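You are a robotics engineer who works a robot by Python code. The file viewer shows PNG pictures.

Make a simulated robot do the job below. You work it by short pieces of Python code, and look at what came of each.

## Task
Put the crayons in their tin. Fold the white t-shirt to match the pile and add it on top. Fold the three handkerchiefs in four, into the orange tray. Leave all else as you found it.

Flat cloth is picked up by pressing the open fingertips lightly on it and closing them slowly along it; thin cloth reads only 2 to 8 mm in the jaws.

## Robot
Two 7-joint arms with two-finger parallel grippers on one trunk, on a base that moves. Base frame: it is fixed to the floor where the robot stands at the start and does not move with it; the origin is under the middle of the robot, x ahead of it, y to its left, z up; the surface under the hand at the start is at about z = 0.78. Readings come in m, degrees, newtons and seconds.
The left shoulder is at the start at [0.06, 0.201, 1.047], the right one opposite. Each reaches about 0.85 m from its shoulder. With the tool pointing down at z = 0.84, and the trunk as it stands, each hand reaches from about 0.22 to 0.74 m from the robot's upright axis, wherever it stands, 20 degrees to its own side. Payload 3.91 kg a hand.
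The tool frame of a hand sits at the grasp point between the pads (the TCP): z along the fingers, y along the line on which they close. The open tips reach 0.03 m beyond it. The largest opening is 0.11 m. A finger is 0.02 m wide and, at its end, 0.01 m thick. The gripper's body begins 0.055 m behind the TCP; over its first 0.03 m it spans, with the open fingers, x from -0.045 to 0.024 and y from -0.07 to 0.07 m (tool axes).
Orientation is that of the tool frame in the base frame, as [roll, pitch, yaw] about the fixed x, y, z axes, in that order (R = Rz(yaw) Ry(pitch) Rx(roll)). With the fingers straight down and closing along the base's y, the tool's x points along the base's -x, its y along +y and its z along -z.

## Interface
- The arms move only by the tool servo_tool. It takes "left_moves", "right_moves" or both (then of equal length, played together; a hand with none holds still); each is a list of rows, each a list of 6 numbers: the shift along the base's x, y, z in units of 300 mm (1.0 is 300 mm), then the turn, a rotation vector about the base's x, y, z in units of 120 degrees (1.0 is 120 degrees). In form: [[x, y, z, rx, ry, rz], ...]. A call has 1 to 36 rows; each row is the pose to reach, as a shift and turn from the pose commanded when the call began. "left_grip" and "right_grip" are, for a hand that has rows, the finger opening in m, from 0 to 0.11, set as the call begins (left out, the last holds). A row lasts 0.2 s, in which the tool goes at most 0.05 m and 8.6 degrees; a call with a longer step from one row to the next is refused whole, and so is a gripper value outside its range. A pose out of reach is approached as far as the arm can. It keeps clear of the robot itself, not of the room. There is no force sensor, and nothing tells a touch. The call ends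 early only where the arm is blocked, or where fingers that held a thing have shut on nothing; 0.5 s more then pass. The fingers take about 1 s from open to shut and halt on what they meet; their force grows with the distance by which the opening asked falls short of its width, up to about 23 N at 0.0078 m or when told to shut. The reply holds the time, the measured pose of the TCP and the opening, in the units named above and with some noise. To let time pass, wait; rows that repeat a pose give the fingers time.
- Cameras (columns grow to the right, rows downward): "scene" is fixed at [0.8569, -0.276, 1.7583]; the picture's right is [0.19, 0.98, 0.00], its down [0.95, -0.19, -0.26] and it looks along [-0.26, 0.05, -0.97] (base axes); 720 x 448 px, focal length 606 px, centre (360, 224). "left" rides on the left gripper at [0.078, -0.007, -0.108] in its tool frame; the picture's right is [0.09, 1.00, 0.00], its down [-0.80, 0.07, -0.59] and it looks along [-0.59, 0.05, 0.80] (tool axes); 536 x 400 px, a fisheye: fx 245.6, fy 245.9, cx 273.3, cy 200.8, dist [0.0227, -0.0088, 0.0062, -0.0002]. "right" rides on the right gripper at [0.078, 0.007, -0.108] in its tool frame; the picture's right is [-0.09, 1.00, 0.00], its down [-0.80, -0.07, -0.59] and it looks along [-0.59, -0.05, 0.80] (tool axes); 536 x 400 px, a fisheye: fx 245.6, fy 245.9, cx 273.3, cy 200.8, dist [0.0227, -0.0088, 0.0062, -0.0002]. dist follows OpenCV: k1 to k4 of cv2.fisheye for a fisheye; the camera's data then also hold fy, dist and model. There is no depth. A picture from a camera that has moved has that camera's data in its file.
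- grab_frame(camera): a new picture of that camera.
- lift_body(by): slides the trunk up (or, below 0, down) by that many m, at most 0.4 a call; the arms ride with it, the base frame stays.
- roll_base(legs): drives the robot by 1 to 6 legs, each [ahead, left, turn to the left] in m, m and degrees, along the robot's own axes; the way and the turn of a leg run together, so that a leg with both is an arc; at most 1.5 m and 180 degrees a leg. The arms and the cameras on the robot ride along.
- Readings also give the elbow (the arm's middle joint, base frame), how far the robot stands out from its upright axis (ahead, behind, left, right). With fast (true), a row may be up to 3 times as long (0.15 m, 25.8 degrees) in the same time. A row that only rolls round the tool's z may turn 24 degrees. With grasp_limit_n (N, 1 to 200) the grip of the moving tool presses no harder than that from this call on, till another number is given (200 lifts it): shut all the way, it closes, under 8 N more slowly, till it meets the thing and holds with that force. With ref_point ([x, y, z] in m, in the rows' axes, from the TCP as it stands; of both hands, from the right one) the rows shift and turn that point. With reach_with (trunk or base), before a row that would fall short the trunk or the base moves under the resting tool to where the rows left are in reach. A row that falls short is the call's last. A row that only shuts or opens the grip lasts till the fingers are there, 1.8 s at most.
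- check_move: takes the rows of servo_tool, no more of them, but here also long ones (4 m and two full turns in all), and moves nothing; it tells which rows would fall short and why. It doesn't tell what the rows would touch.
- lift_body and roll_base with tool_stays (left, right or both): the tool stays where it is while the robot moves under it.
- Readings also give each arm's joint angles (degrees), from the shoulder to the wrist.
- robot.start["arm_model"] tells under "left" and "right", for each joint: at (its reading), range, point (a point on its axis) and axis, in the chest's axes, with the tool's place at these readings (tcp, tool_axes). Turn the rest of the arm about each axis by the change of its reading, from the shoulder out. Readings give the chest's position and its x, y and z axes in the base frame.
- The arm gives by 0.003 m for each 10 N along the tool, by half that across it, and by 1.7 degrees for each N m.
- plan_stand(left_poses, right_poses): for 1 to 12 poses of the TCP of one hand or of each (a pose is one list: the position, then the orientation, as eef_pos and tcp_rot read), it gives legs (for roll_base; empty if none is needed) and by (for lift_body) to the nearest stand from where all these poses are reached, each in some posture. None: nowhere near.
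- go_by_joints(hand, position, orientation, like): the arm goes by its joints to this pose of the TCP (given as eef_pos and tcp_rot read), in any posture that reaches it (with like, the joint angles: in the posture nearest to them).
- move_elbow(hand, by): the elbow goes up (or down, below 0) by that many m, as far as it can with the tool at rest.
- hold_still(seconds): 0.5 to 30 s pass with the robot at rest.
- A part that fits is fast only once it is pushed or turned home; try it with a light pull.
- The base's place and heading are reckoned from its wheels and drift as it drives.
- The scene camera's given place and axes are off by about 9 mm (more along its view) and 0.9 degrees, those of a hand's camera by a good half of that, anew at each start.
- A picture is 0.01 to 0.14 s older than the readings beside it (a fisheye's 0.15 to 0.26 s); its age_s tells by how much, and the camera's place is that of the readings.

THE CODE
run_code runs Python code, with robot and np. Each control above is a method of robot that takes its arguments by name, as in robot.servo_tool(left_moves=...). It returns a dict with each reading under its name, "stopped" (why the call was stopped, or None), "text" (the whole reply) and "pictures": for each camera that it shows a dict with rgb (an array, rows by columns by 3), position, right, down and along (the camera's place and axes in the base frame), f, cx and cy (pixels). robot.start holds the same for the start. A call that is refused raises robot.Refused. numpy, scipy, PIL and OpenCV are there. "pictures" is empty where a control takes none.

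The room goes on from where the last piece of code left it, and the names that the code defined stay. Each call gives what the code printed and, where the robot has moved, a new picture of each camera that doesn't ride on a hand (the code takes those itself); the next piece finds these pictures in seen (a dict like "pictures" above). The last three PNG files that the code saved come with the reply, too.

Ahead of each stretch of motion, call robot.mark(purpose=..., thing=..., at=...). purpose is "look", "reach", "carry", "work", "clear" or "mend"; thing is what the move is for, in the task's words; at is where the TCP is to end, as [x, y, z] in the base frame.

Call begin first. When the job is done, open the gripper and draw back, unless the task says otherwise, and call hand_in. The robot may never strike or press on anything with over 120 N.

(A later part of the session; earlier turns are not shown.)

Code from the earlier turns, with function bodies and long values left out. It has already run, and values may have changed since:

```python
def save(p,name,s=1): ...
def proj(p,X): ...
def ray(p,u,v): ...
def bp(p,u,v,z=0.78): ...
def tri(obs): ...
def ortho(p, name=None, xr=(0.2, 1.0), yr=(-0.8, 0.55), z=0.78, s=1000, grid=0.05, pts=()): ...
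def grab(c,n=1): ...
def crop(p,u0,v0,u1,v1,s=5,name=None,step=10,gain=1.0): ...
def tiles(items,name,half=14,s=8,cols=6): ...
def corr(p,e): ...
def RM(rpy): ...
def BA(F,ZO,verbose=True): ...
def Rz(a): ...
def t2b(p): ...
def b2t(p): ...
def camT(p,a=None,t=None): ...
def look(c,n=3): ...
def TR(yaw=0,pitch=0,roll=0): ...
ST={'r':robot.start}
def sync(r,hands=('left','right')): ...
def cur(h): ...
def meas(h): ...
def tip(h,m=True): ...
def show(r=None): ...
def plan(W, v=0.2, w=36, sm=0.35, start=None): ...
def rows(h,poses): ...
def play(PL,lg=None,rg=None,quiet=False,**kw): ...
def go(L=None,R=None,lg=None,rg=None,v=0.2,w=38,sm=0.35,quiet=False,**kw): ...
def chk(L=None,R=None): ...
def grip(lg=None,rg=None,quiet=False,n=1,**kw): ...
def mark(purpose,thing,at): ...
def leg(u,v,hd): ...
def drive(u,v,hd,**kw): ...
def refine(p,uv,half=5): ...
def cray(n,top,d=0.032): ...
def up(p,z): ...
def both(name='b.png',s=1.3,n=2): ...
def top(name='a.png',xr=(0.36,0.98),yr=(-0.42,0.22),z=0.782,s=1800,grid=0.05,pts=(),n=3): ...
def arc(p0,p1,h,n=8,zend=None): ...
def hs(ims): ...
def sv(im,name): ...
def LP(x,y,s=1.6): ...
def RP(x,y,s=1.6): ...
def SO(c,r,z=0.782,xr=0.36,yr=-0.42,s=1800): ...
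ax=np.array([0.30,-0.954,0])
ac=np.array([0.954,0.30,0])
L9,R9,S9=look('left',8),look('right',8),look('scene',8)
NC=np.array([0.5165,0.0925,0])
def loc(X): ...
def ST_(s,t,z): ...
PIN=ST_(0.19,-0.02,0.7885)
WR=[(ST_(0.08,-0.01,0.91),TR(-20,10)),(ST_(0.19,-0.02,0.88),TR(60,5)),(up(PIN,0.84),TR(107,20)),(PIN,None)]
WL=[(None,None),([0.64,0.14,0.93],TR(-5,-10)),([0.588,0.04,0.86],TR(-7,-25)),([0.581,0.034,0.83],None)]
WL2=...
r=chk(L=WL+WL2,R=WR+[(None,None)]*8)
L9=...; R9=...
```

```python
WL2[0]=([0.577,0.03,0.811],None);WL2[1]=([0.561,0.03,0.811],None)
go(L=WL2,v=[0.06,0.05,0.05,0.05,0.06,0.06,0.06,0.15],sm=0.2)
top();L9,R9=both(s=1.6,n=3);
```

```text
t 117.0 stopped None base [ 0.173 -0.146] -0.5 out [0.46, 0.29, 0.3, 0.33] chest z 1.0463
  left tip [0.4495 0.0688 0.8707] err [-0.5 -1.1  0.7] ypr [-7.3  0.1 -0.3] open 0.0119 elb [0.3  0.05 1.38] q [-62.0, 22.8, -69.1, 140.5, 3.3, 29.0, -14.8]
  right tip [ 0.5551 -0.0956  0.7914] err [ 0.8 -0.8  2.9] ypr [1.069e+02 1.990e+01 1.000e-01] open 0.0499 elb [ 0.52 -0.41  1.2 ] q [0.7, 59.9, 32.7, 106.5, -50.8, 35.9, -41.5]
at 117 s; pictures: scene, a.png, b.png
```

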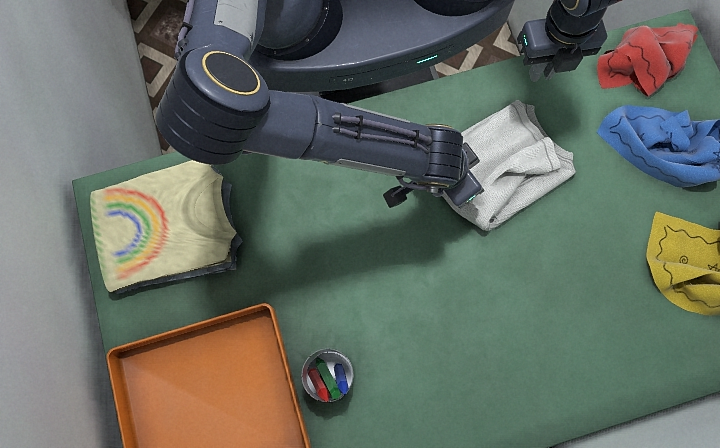

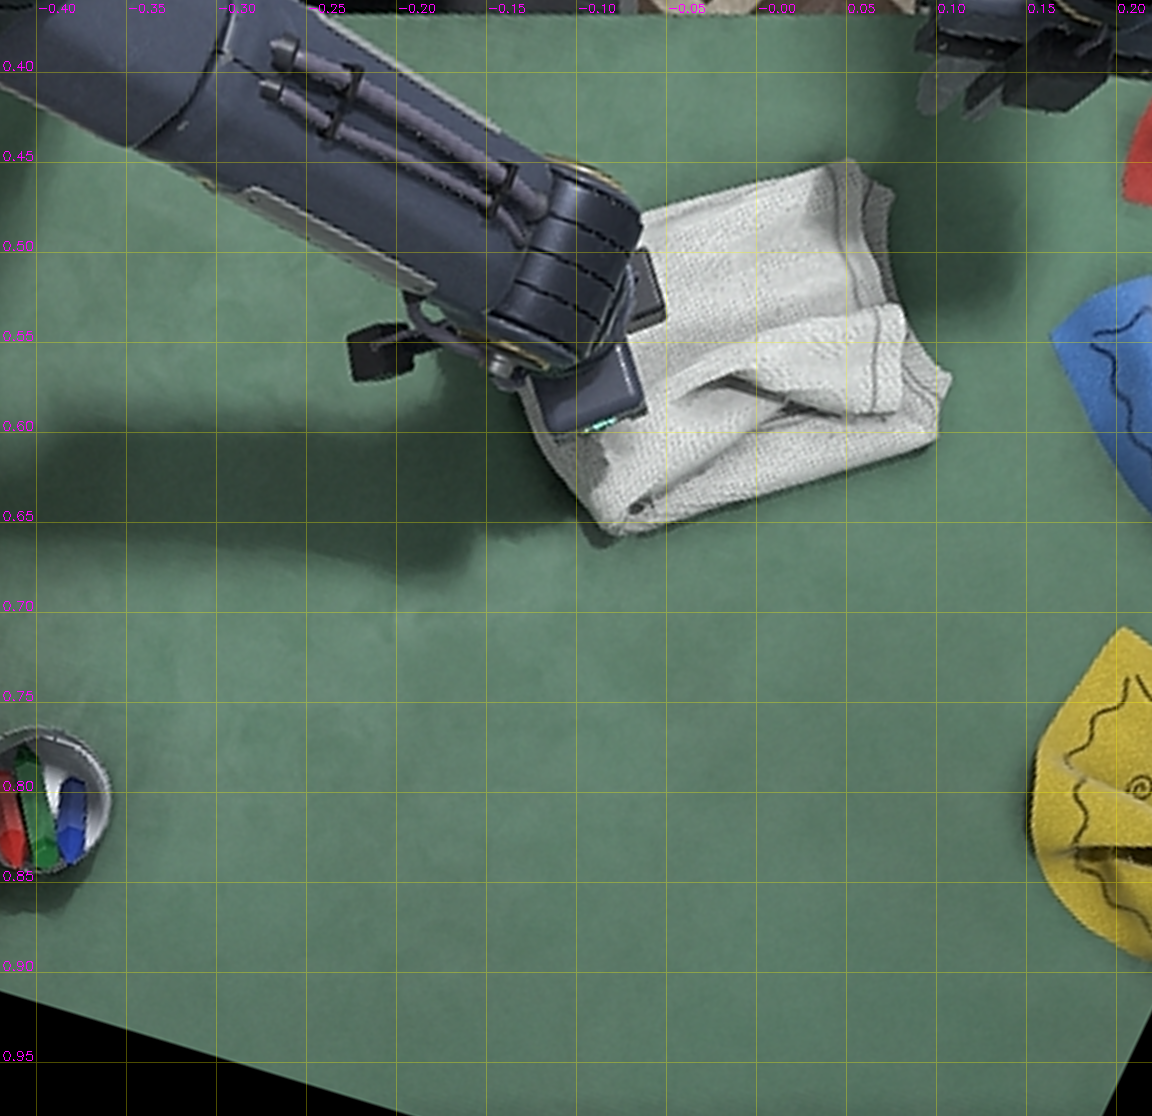

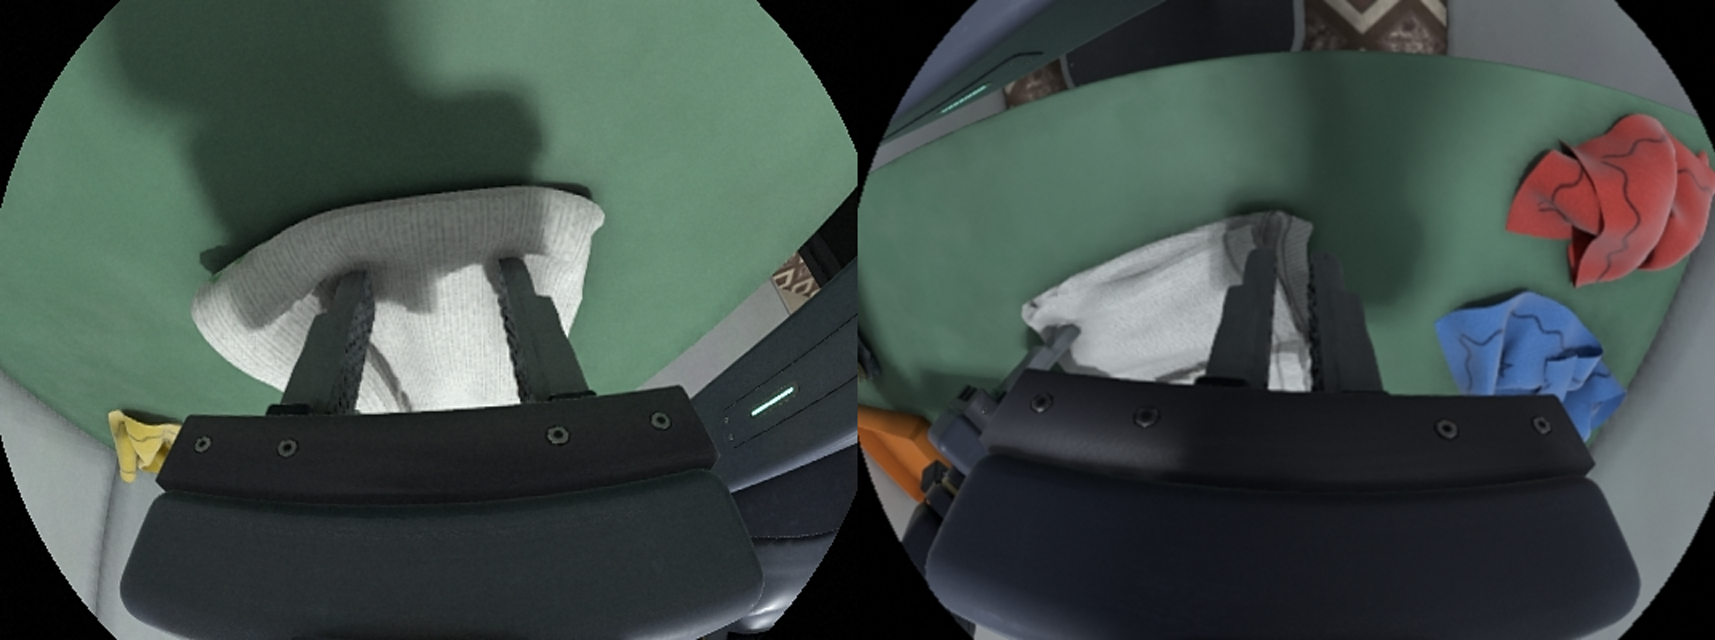

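```python
sync(ST['r'],['left'])
GF=np.array([0.580,0.062,0.797])
mark('mend','white t-shirt',GF)
go(L=[([0.55,0.075,0.87],TR(-60,0)),(up(GF,0.84),TR(-80,0))],lg=0.04,v=0.18,w=41)
L9,R9,S9=look('left',6),look('right',6),look('scene',6)
sv(crop(L9,130,40,400,250,4),'a.png');ortho(L9,'b.png',xr=(0.44,0.68),yr=(-0.1,0.14),z=0.805,s=4000,grid=0.02,pts=[GF+[0.0197,0.0035,0],GF-[0.0197,0.0035,0]])
```

```text
t 119.4 stopped None base [ 0.173 -0.146] -0.5 out [0.46, 0.29, 0.31, 0.33] chest z 1.0458
  left tip [0.58   0.0619 0.8399] err [ 0.1 -0.1 -0.1] ypr [-80.   -0.   -0.2] open 0.04 elb [0.41 0.07 1.34] q [-25.7, 34.4, -32.1, 116.1, -4.7, 33.4, -77.2]
  right tip [ 0.5552 -0.0957  0.7914] err [ 0.8 -0.8  2.9] ypr [1.069e+02 1.980e+01 1.000e-01] open 0.0499 elb [ 0.52 -0.41  1.2 ] q [0.7, 59.8, 32.7, 106.7, -50.7, 35.9, -41.4]
at 119 s; pictures: scene, a.png, b.png
```

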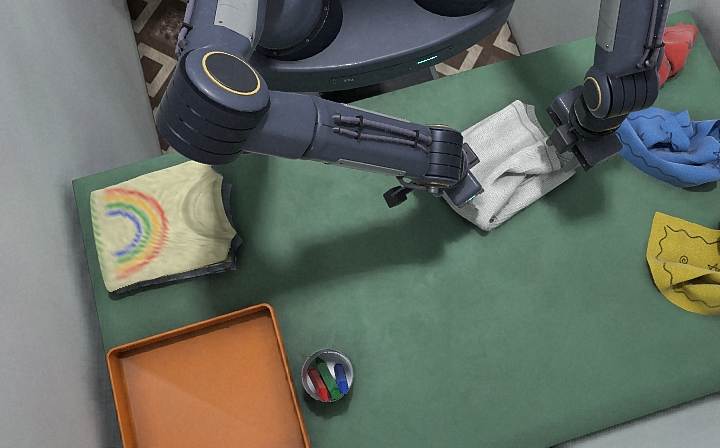

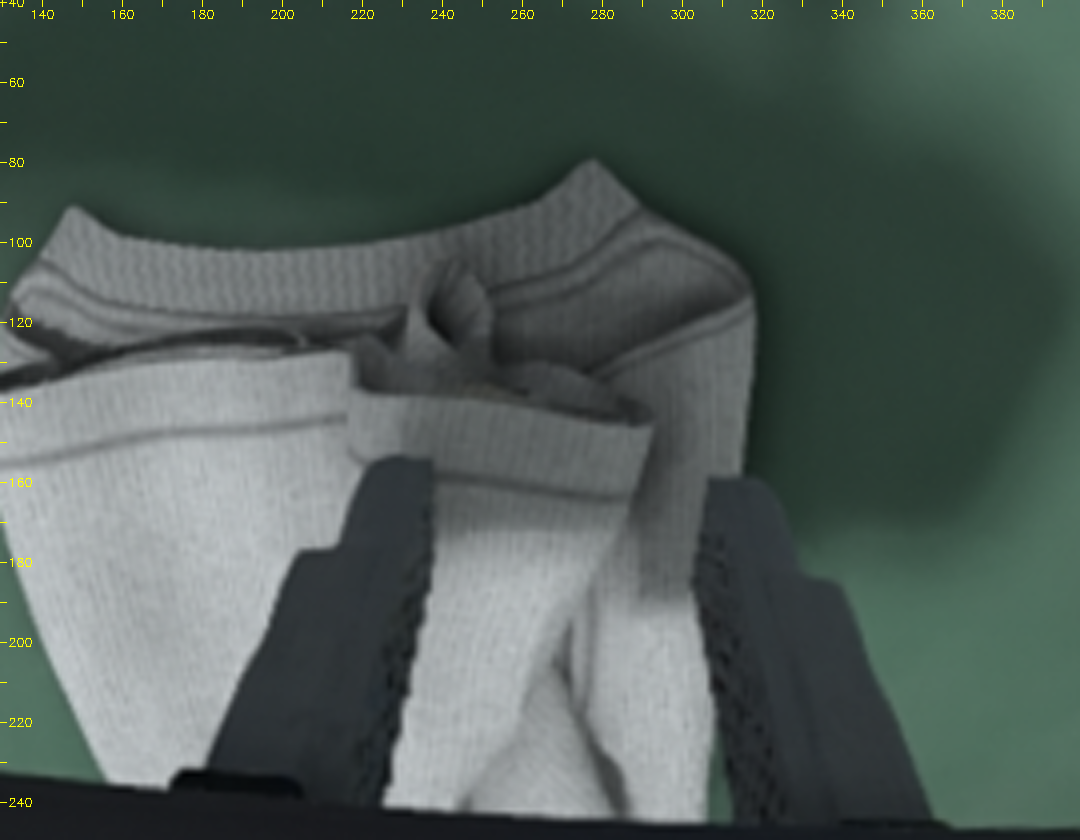

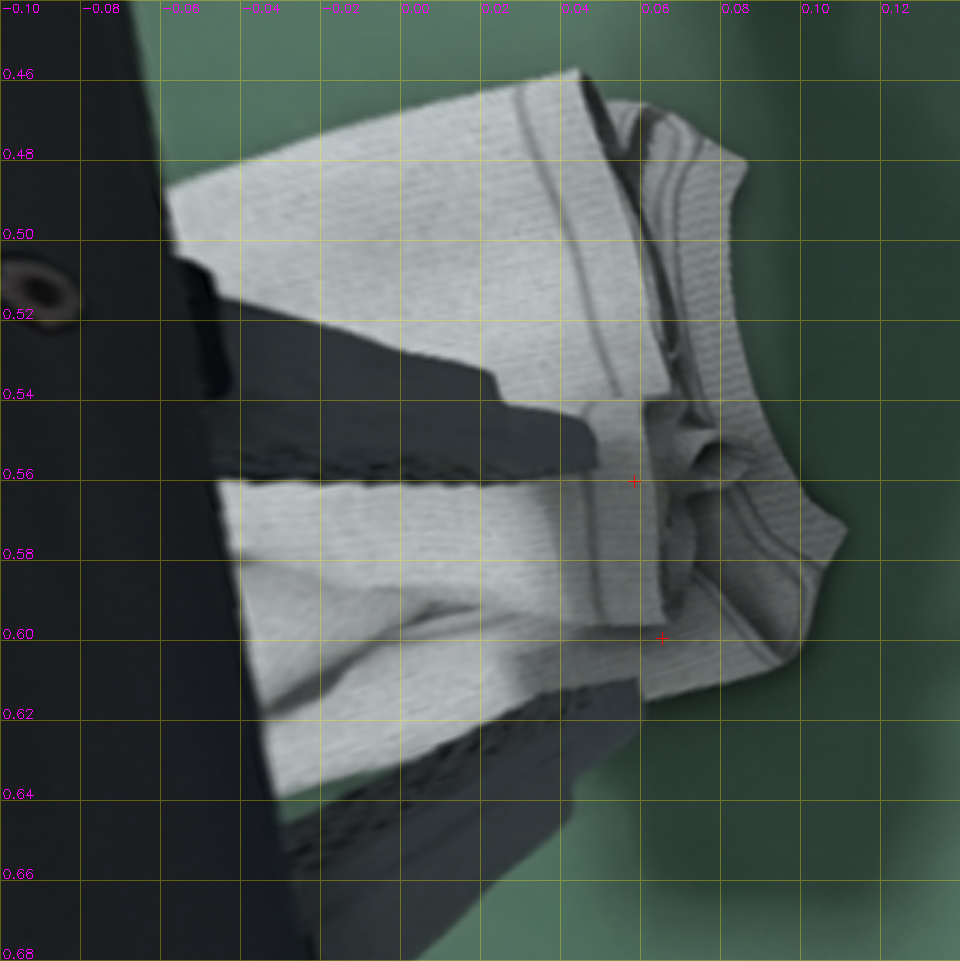

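```python
GF=np.array([0.583,0.054,0.798])
go(L=[(up(GF,0.825),TR(-85)),(GF,None)],v=0.08,quiet=True)
grip(lg=0.0,grasp_limit_n=10)
go(L=[(GF+[0.005,0.012,0.012],None),(GF+[0.011,0.03,0.008],TR(-76,10)),(GF+[0.012,0.032,0.003],None)],v=0.05)
top();L9,R9=both(s=1.6,n=3);
```

```text
t 123.0 stopped None base [ 0.173 -0.146] -0.5 out [0.47, 0.29, 0.31, 0.33] chest z 1.0459
  left tip [0.5833 0.0543 0.798 ] err [ 0.3  0.3 -0. ] ypr [-84.9  -0.   -0.1] open 0.0046 elb [0.44 0.06 1.31] q [-21.2, 41.0, -27.9, 115.7, -4.9, 26.6, -80.6]
  right tip [ 0.555  -0.0956  0.7914] err [ 0.7 -0.8  2.9] ypr [1.069e+02 1.990e+01 1.000e-01] open 0.0499 elb [ 0.52 -0.41  1.2 ] q [0.7, 59.8, 32.8, 106.7, -50.7, 35.9, -41.4]
t 124.9 stopped None base [ 0.173 -0.146] -0.5 out [0.48, 0.29, 0.36, 0.33] chest z 1.0459
  left tip [0.5956 0.0856 0.8004] err [ 0.6 -0.3 -0.6] ypr [-75.8  10.2  -0.2] open 0.0043 elb [0.43 0.14 1.31] q [-2.8, 36.0, -18.7, 113.7, 3.2, 27.3, -90.7]
  right tip [ 0.5552 -0.0953  0.7914] err [ 0.8 -0.5  2.9] ypr [1.07e+02 1.99e+01 1.00e-01] open 0.0499 elb [ 0.52 -0.41  1.2 ] q [0.7, 59.8, 32.8, 106.7, -50.7, 35.9, -41.5]
at 125 s; pictures: scene, a.png, b.png
```

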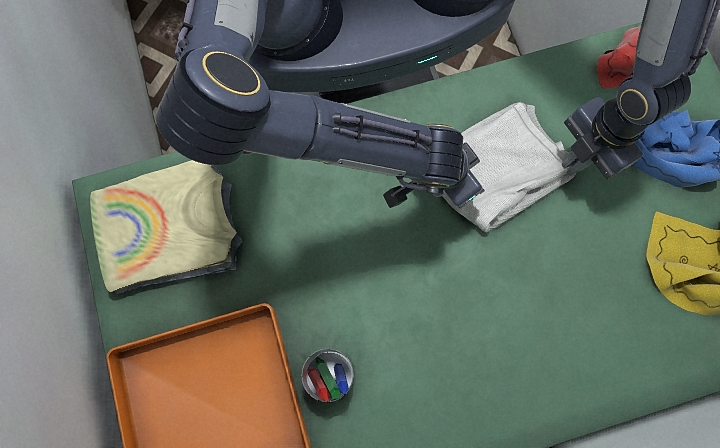

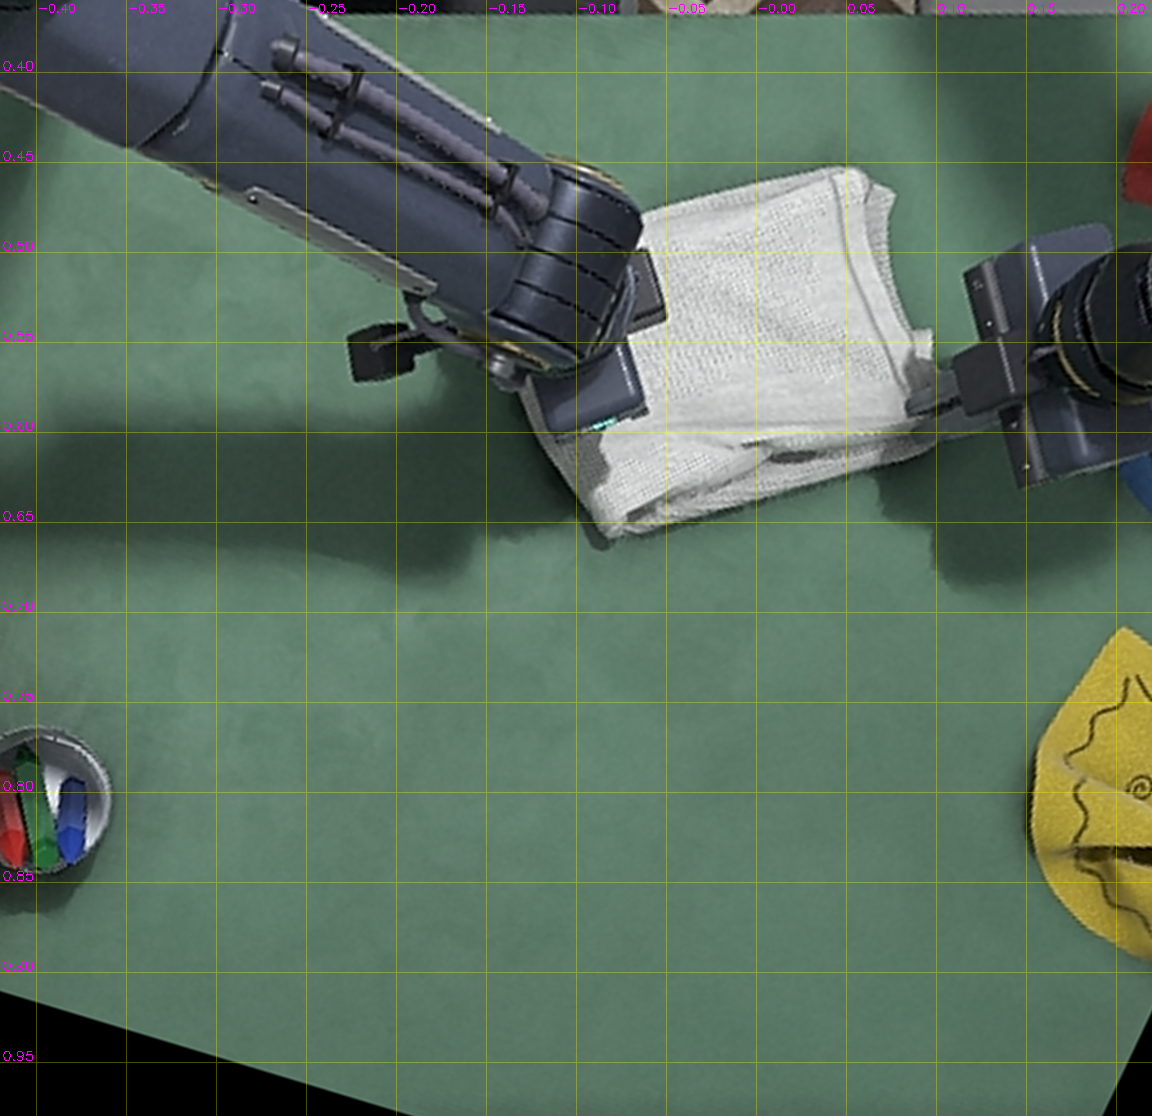

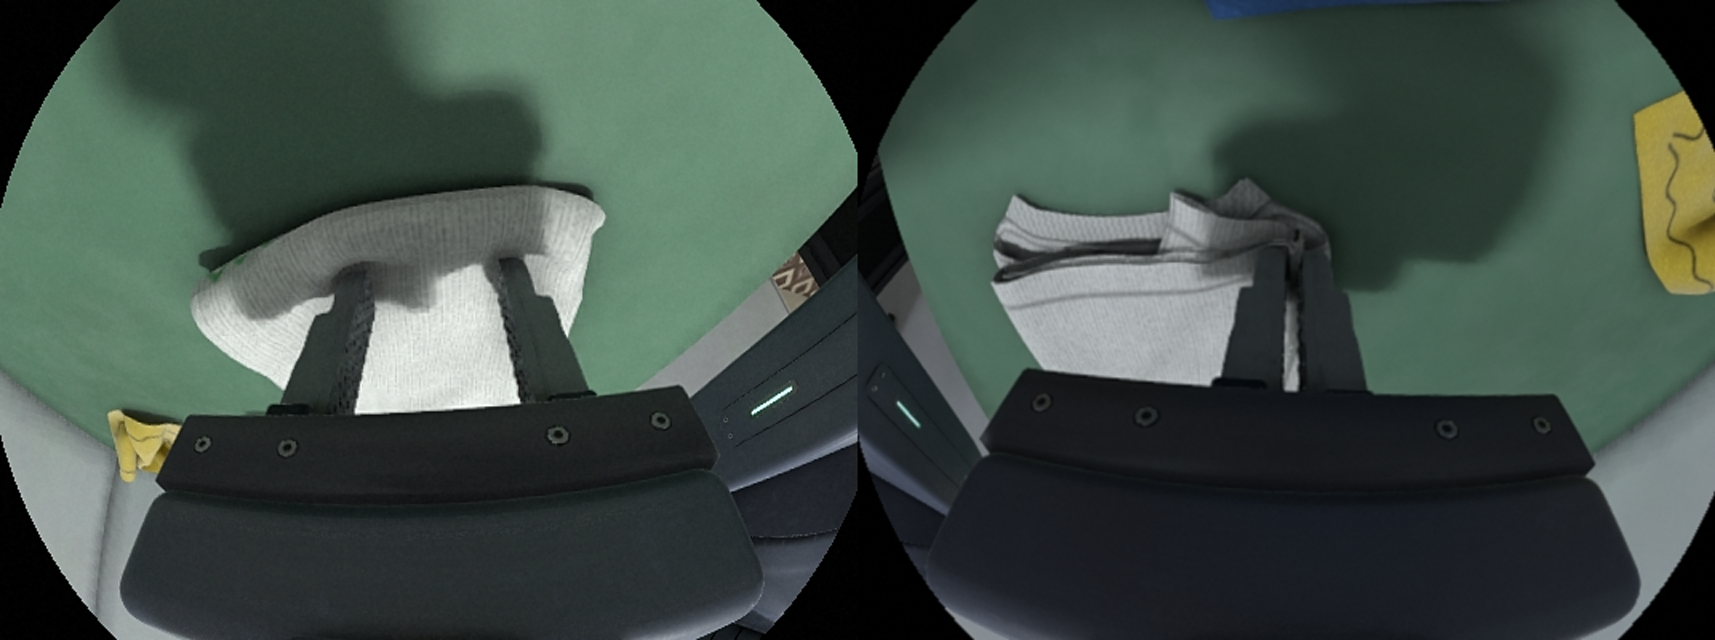

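```python
mark('clear','white t-shirt',[0.60,0.2,0.93])
grip(lg=0.03,quiet=True,grasp_limit_n=200)
GE=ST_(0.212,0.0,0.785)
mark('reach','white t-shirt',GE)
go(L=[([0.597,0.095,0.84],None),([0.60,0.2,0.93],TR(-40,0)),(None,None)],R=[(up(PIN,0.83),None),(up(GE,0.85),TR(170,0,0)),(up(GE,0.83),TR(198,0,0))],rg=0.05,v=0.15,w=41)
S9=top(xr=(0.38,0.72),yr=(-0.22,0.16),s=3000,z=0.795,grid=0.02);L9,R9=both(s=1.6,n=3);
ortho(R9,'c.png',xr=(0.44,0.72),yr=(-0.22,0.14),s=3000,z=0.795,grid=0.02,pts=[GE+ax*0.025,GE-ax*0.025])
```

```text
t 129.4 stopped None base [ 0.173 -0.146] -0.5 out [0.51, 0.29, 0.42, 0.31] chest z 1.046
  left tip [0.6005 0.2004 0.9294] err [ 0.6  0.4 -0.6] ypr [-39.9  -0.1  -0.1] open 0.0304 elb [0.36 0.12 1.35] q [-17.1, 22.6, -41.1, 102.1, -5.1, 53.3, -57.5]
  right tip [ 0.5801 -0.1106  0.8304] err [ 0.1 -0.7  0.4] ypr [-162.1    0.2    0.2] open 0.0499 elb [ 0.53 -0.39  1.2 ] q [-2.7, 62.9, 44.8, 99.4, -65.4, 65.6, -117.2]
at 129 s; pictures: scene, a.png, b.png, c.png
```

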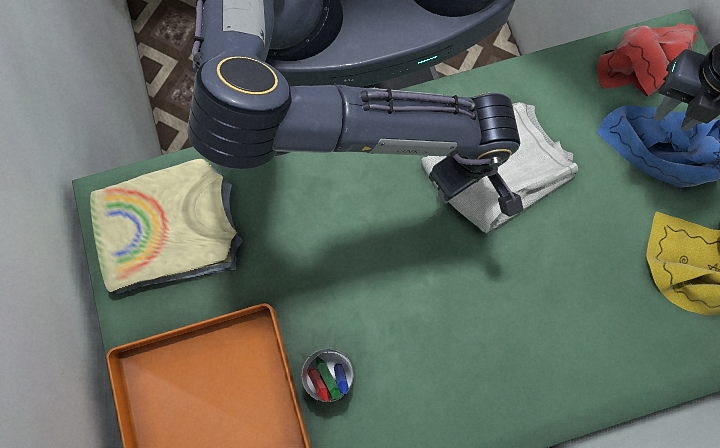

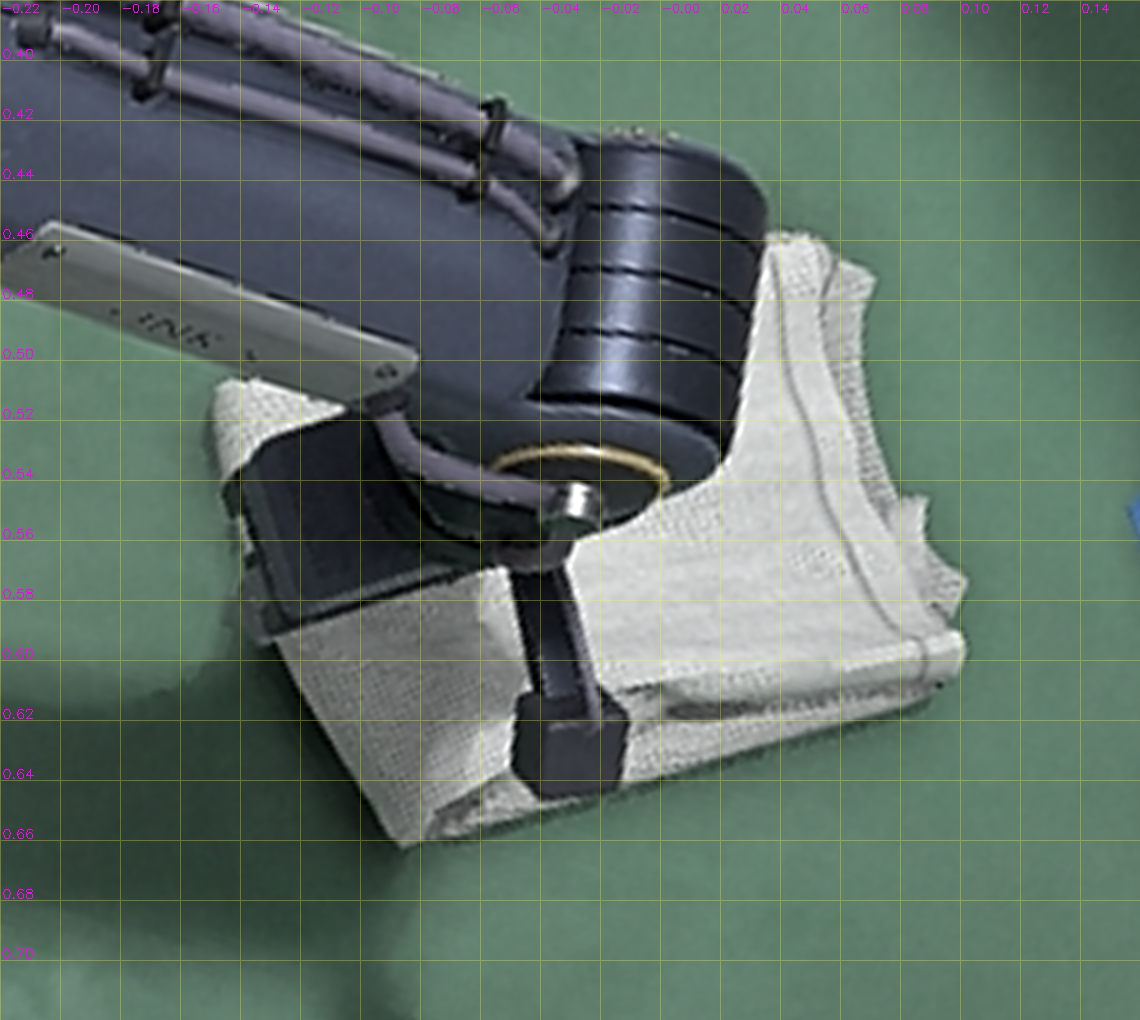

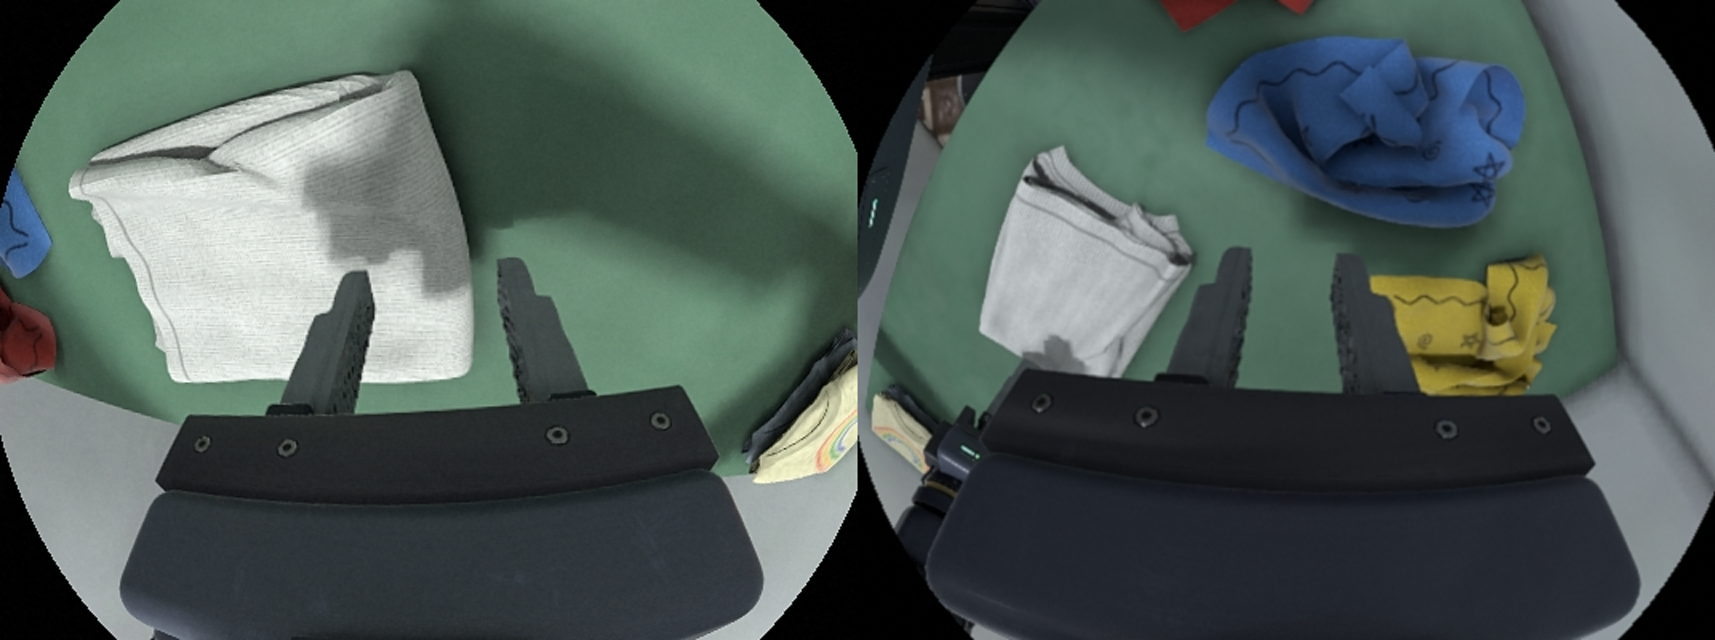

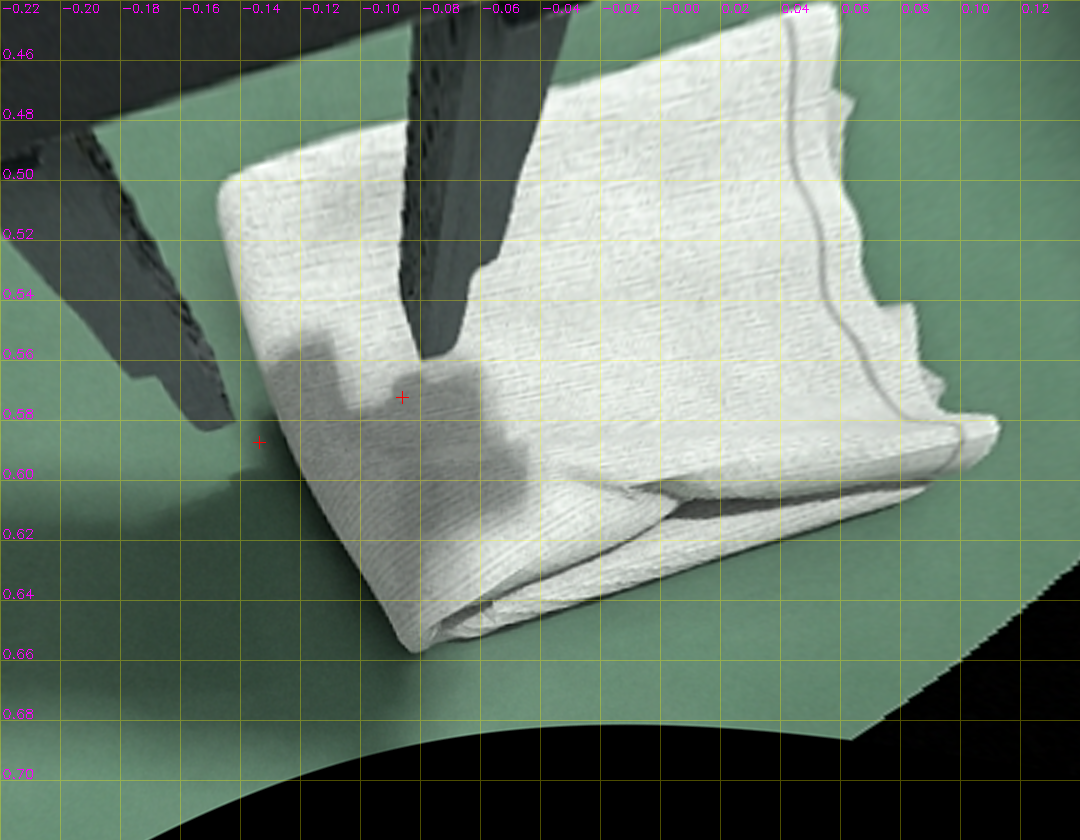

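```python
sync(ST['r'])
GE=ST_(0.210,0.002,0.782)
Wg=[(up(GE,0.81),TR(199,0,-6)),(GE,None)]
Wc=[(up(GE,0.85),TR(199,0,0)),([0.58,-0.13,1.0],None),([0.57,-0.22,1.045],TR(160)),([0.55,-0.36,1.045],TR(80)),([0.50,-0.46,1.045],TR(0)),([0.5,-0.56,0.94],None),([0.5,-0.65,0.85],None)]
r=chk(R=Wg+Wc)
if 'every row is in reach' in r['text']:
    go(R=Wg,v=0.07)
    grip(rg=0.0,grasp_limit_n=14)
    top(xr=(0.38,0.72),yr=(-0.22,0.16),s=3000,z=0.795,grid=0.02);both(s=1.6,n=3)
```

```text
36 every row is in reach
t 131.0 stopped None base [ 0.173 -0.146] -0.5 out [0.51, 0.29, 0.42, 0.32] chest z 1.0461
  left tip [0.6004 0.2002 0.9294] err [-0.1 -0.2  0. ] ypr [-39.9  -0.1  -0.1] open 0.0304 elb [0.36 0.12 1.35] q [-17.1, 22.7, -41.1, 102.1, -5.1, 53.2, -57.5]
  right tip [ 0.5821 -0.1067  0.7846] err [0.5 0.2 2.6] ypr [-161.2   -0.5   -6.5] open 0.0499 elb [ 0.54 -0.41  1.16] q [1.9, 67.5, 42.7, 100.5, -69.3, 56.3, -119.4]
t 134.1 stopped None base [ 0.173 -0.146] -0.5 out [0.51, 0.29, 0.42, 0.32] chest z 1.046
  left tip [0.6004 0.2003 0.9295] err [-0.1 -0.1  0.1] ypr [-39.9  -0.1  -0.1] open 0.0304 elb [0.36 0.12 1.35] q [-17.1, 22.7, -41.1, 102.0, -5.1, 53.3, -57.5]
  right tip [ 0.5816 -0.1062  0.7853] err [0.1 0.6 3.3] ypr [-161.1   -0.5   -6.7] open 0.0049 elb [ 0.54 -0.41  1.16] q [2.0, 67.4, 42.8, 100.6, -69.1, 56.1, -119.6]
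at 134 s; pictures: scene, a.png, b.png
```

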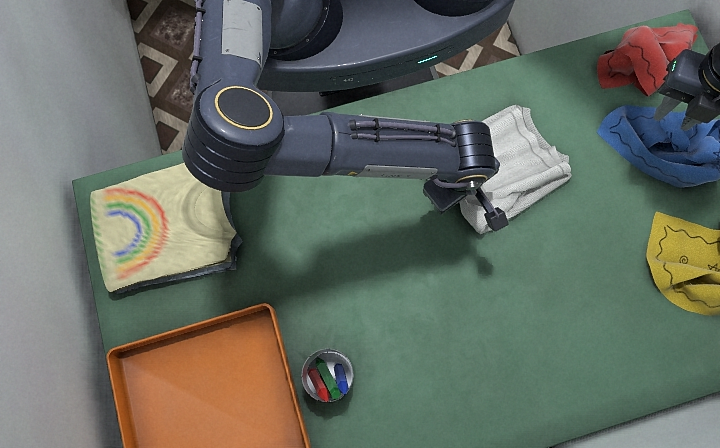

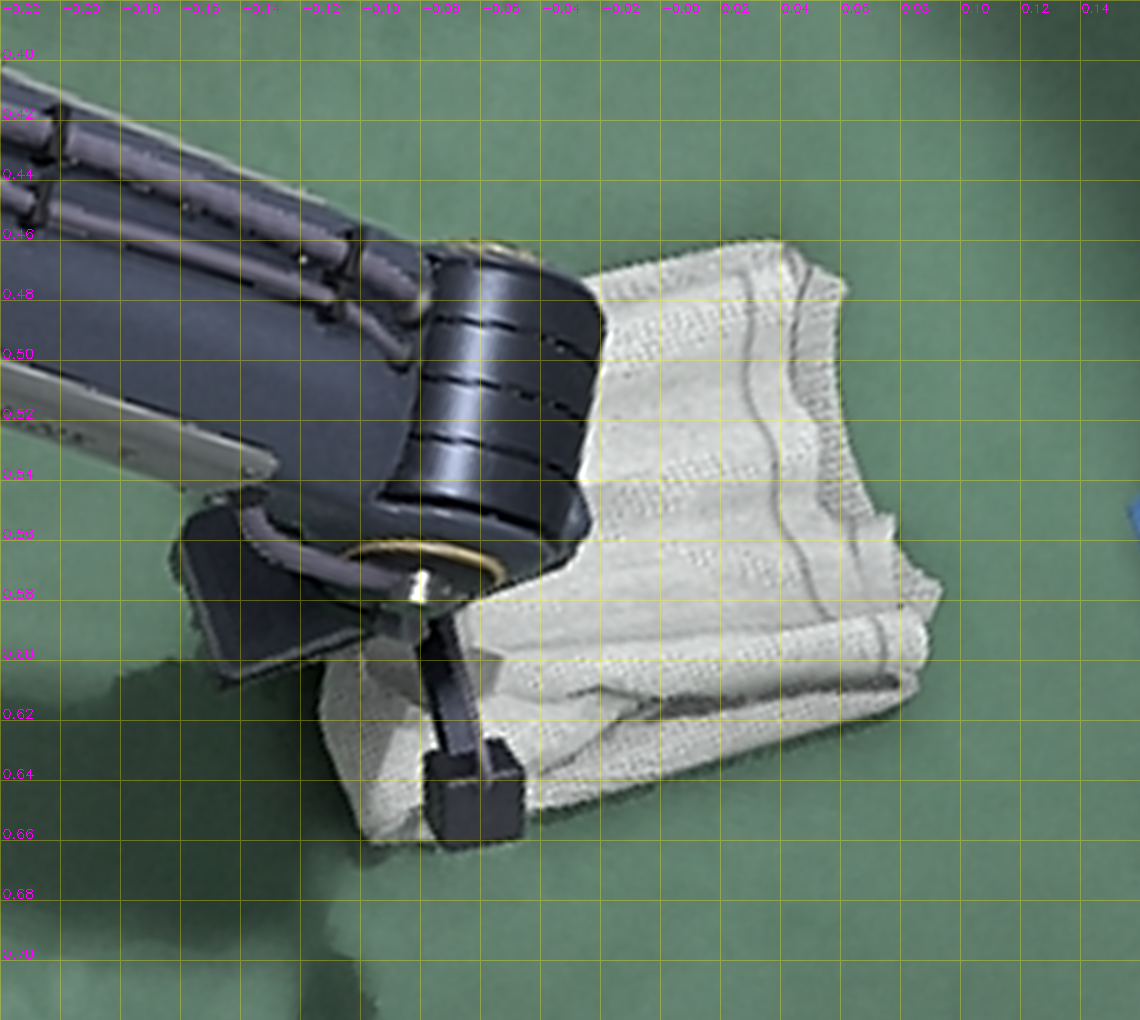

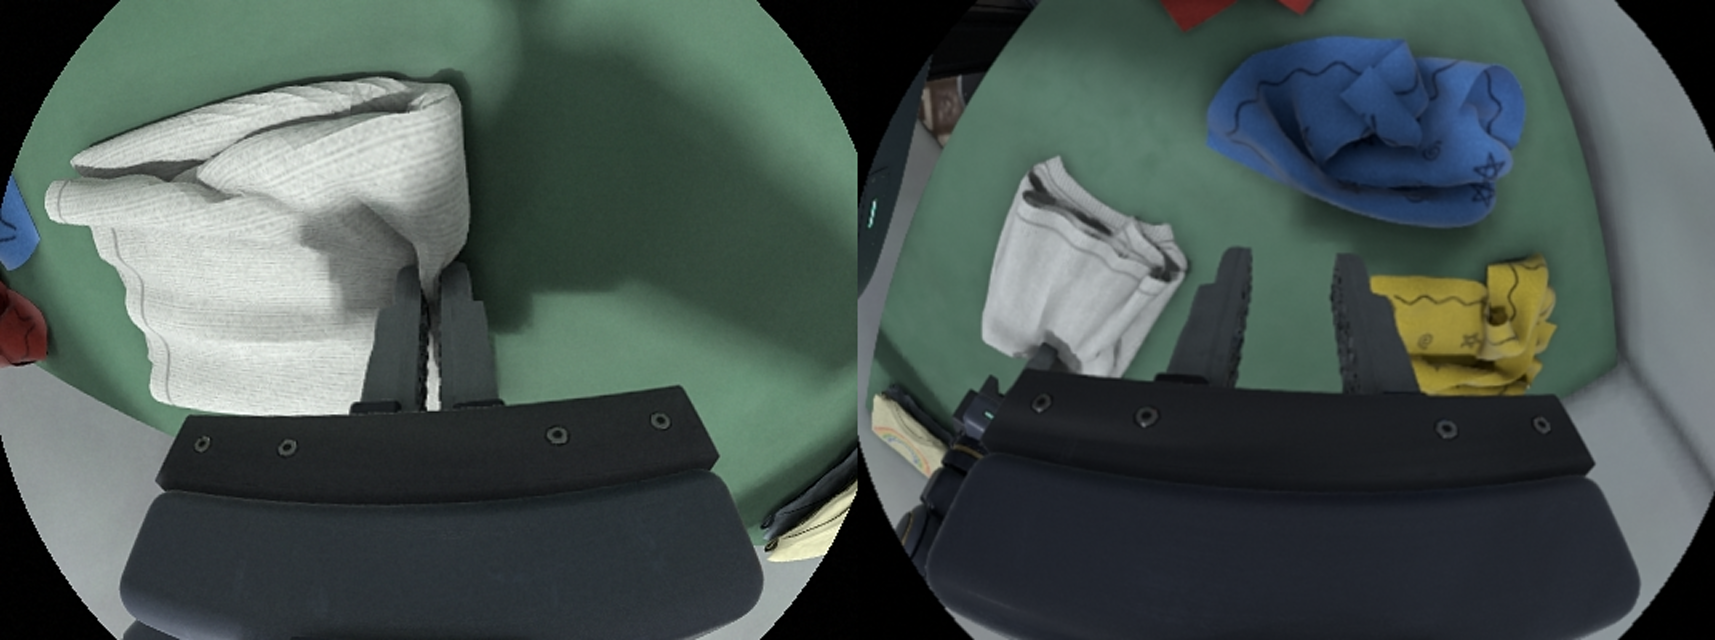

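```python
mark('carry','white t-shirt',[0.5,-0.65,0.85])
go(R=[(up(GE,0.82),TR(199,0,-3)),(ST_(0.185,0.002,0.90),TR(199,0,0)),(ST_(0.18,0.002,0.965),None)],rg=0,grasp_limit_n=200,v=0.1)
S9=top();L9,R9=both(s=1.6,n=4);sv(crop(L9,0,60,260,260,5),'c.png')
```

```text
t 137.0 stopped None base [ 0.173 -0.146] -0.5 out [0.5, 0.29, 0.42, 0.29] chest z 1.0462
  left tip [0.6005 0.2005 0.9294] err [0.  0.1 0. ] ypr [-39.9  -0.1  -0.1] open 0.0304 elb [0.36 0.12 1.35] q [-17.1, 22.7, -41.1, 102.1, -5.1, 53.2, -57.5]
  right tip [ 0.5732 -0.078   0.9647] err [ 0.7  0.5 -0.3] ypr [-161.    -0.3   -0.2] open 0.0041 elb [ 0.5  -0.38  1.25] q [-8.8, 53.7, 54.3, 90.4, -53.0, 80.8, -121.9]
at 138 s; pictures: scene, a.png, b.png, c.png
```

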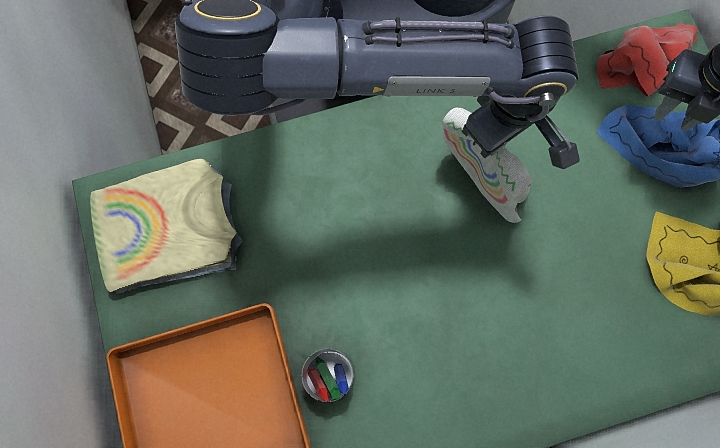

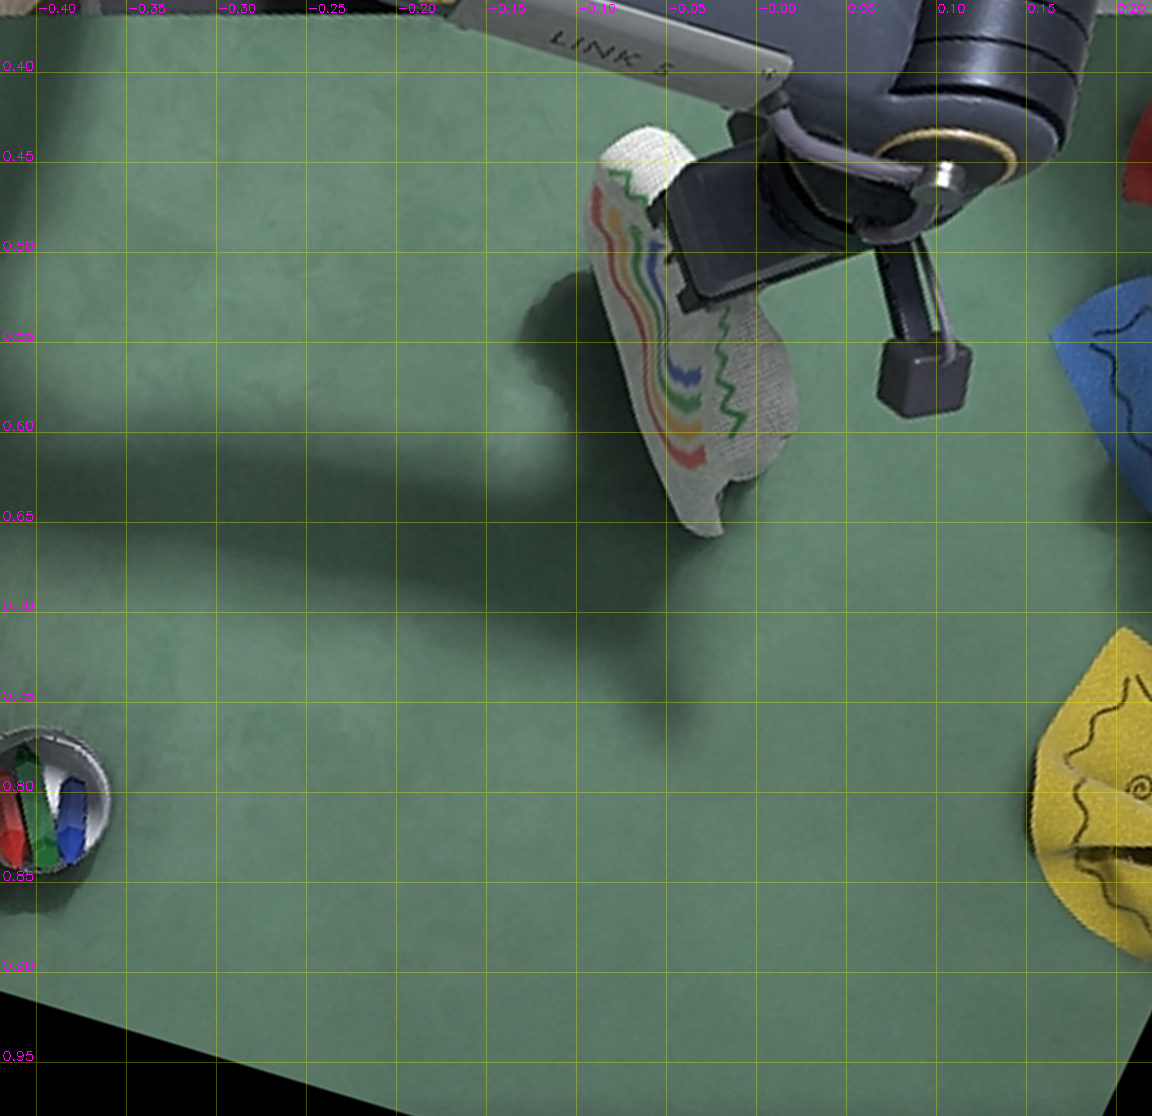

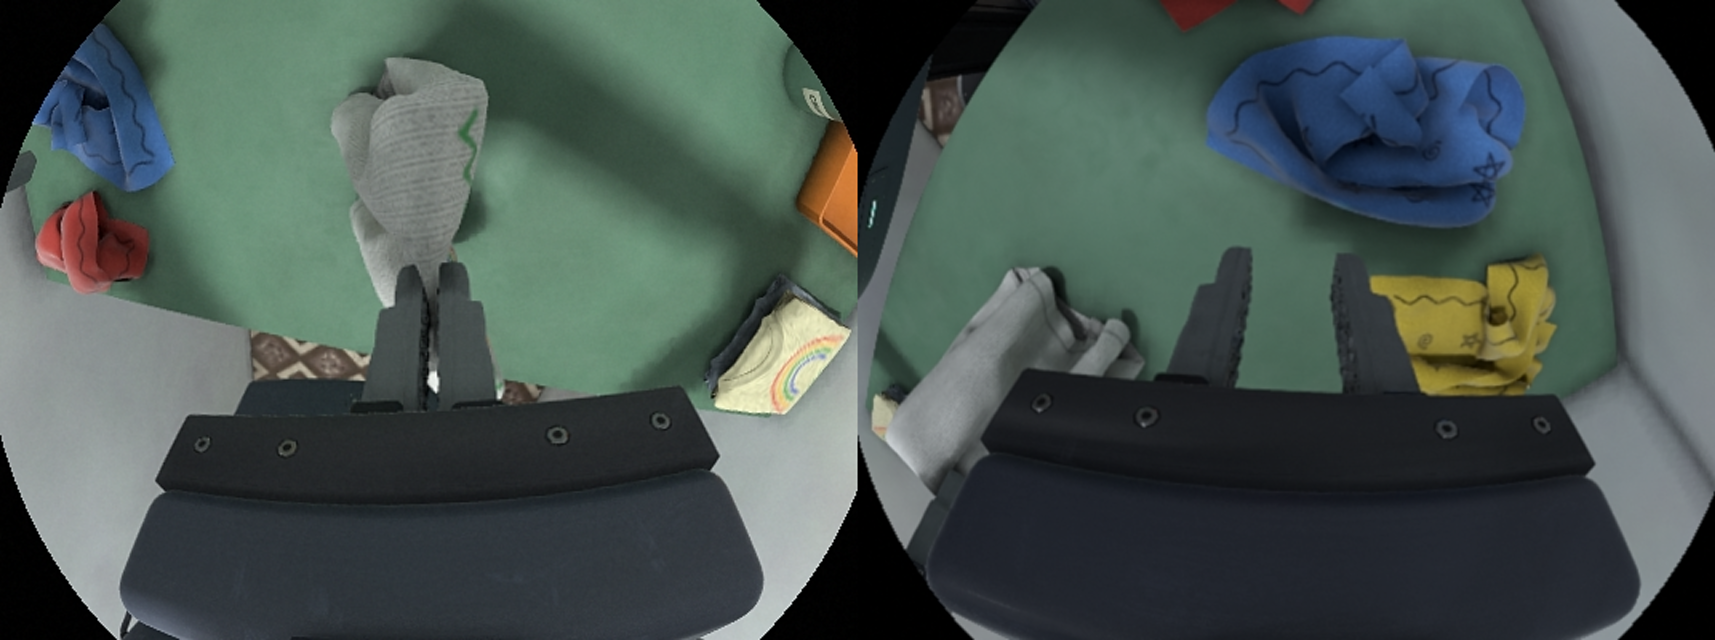

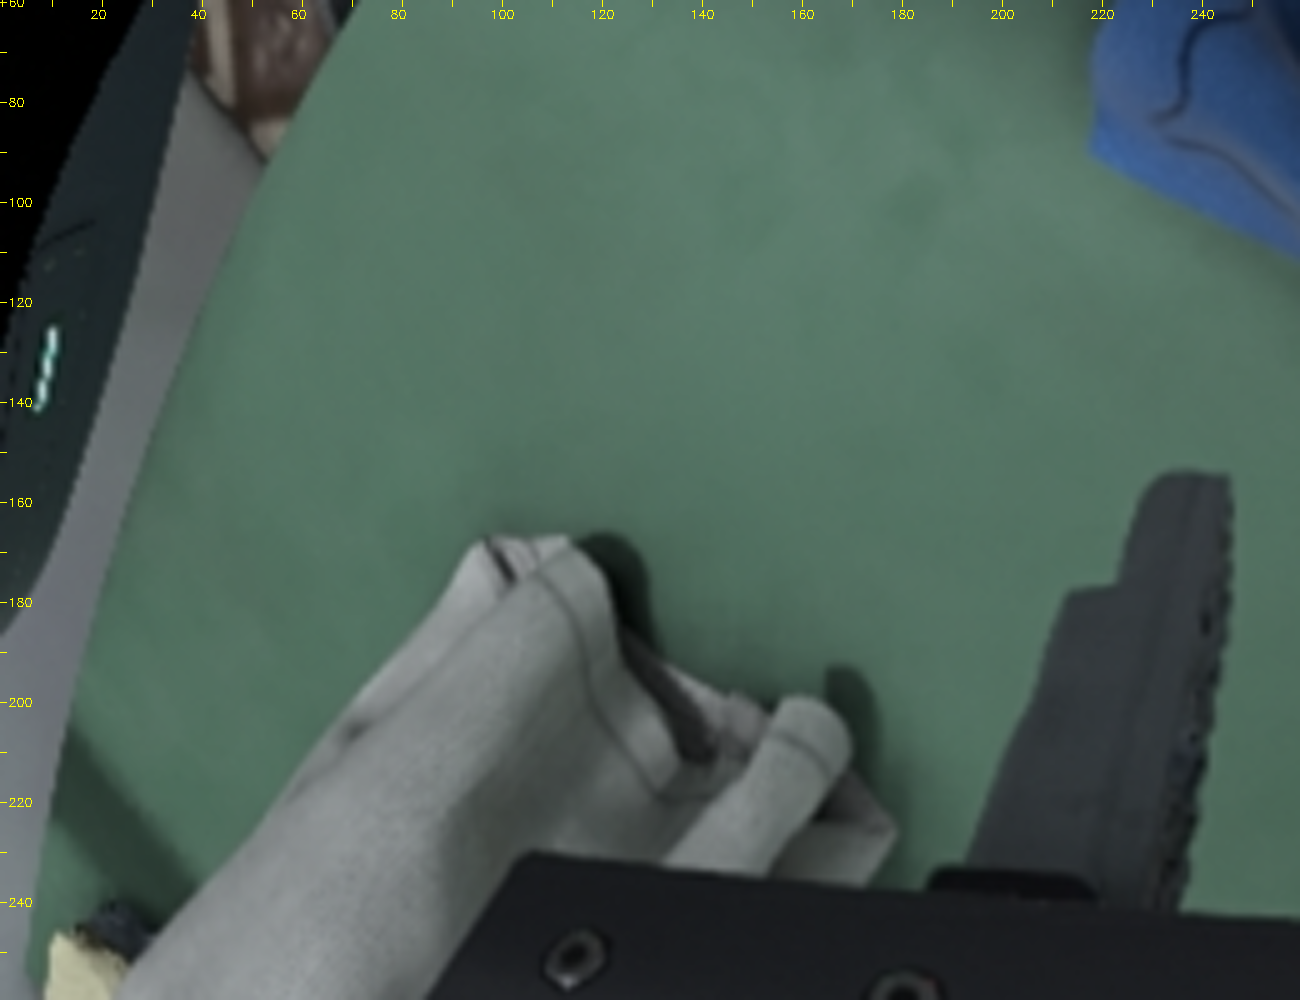

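```python
W=[([0.575,-0.09,1.04],None),([0.57,-0.17,1.07],TR(165)),([0.55,-0.30,1.07],TR(80)),([0.505,-0.41,1.07],TR(0))]
r=chk(R=W)
if 'every row is in reach' in r['text']:
    go(R=W,v=0.14,w=41)
    S9=top(xr=(0.33,0.72),yr=(-0.76,-0.2),s=2000,z=0.815,grid=0.02);L9,R9=both(s=1.6,n=4)
```

```text
29 every row is in reach
t 144.4 stopped None base [ 0.173 -0.146] -0.5 out [0.48, 0.29, 0.42, 0.37] chest z 1.0459
  left tip [0.6005 0.1998 0.9296] err [ 0.  -0.6  0.2] ypr [-39.9  -0.1  -0.1] open 0.0304 elb [0.36 0.12 1.35] q [-17.0, 22.8, -41.1, 102.0, -5.0, 53.3, -57.5]
  right tip [ 0.5054 -0.4104  1.0696] err [ 0.6 -0.2 -0.4] ypr [ 0.2 -0.5 -0.3] open 0.0038 elb [ 0.2  -0.45  1.37] q [20.3, -5.1, 25.5, 108.2, -18.3, 79.3, 8.3]
at 146 s; pictures: scene, a.png, b.png
```

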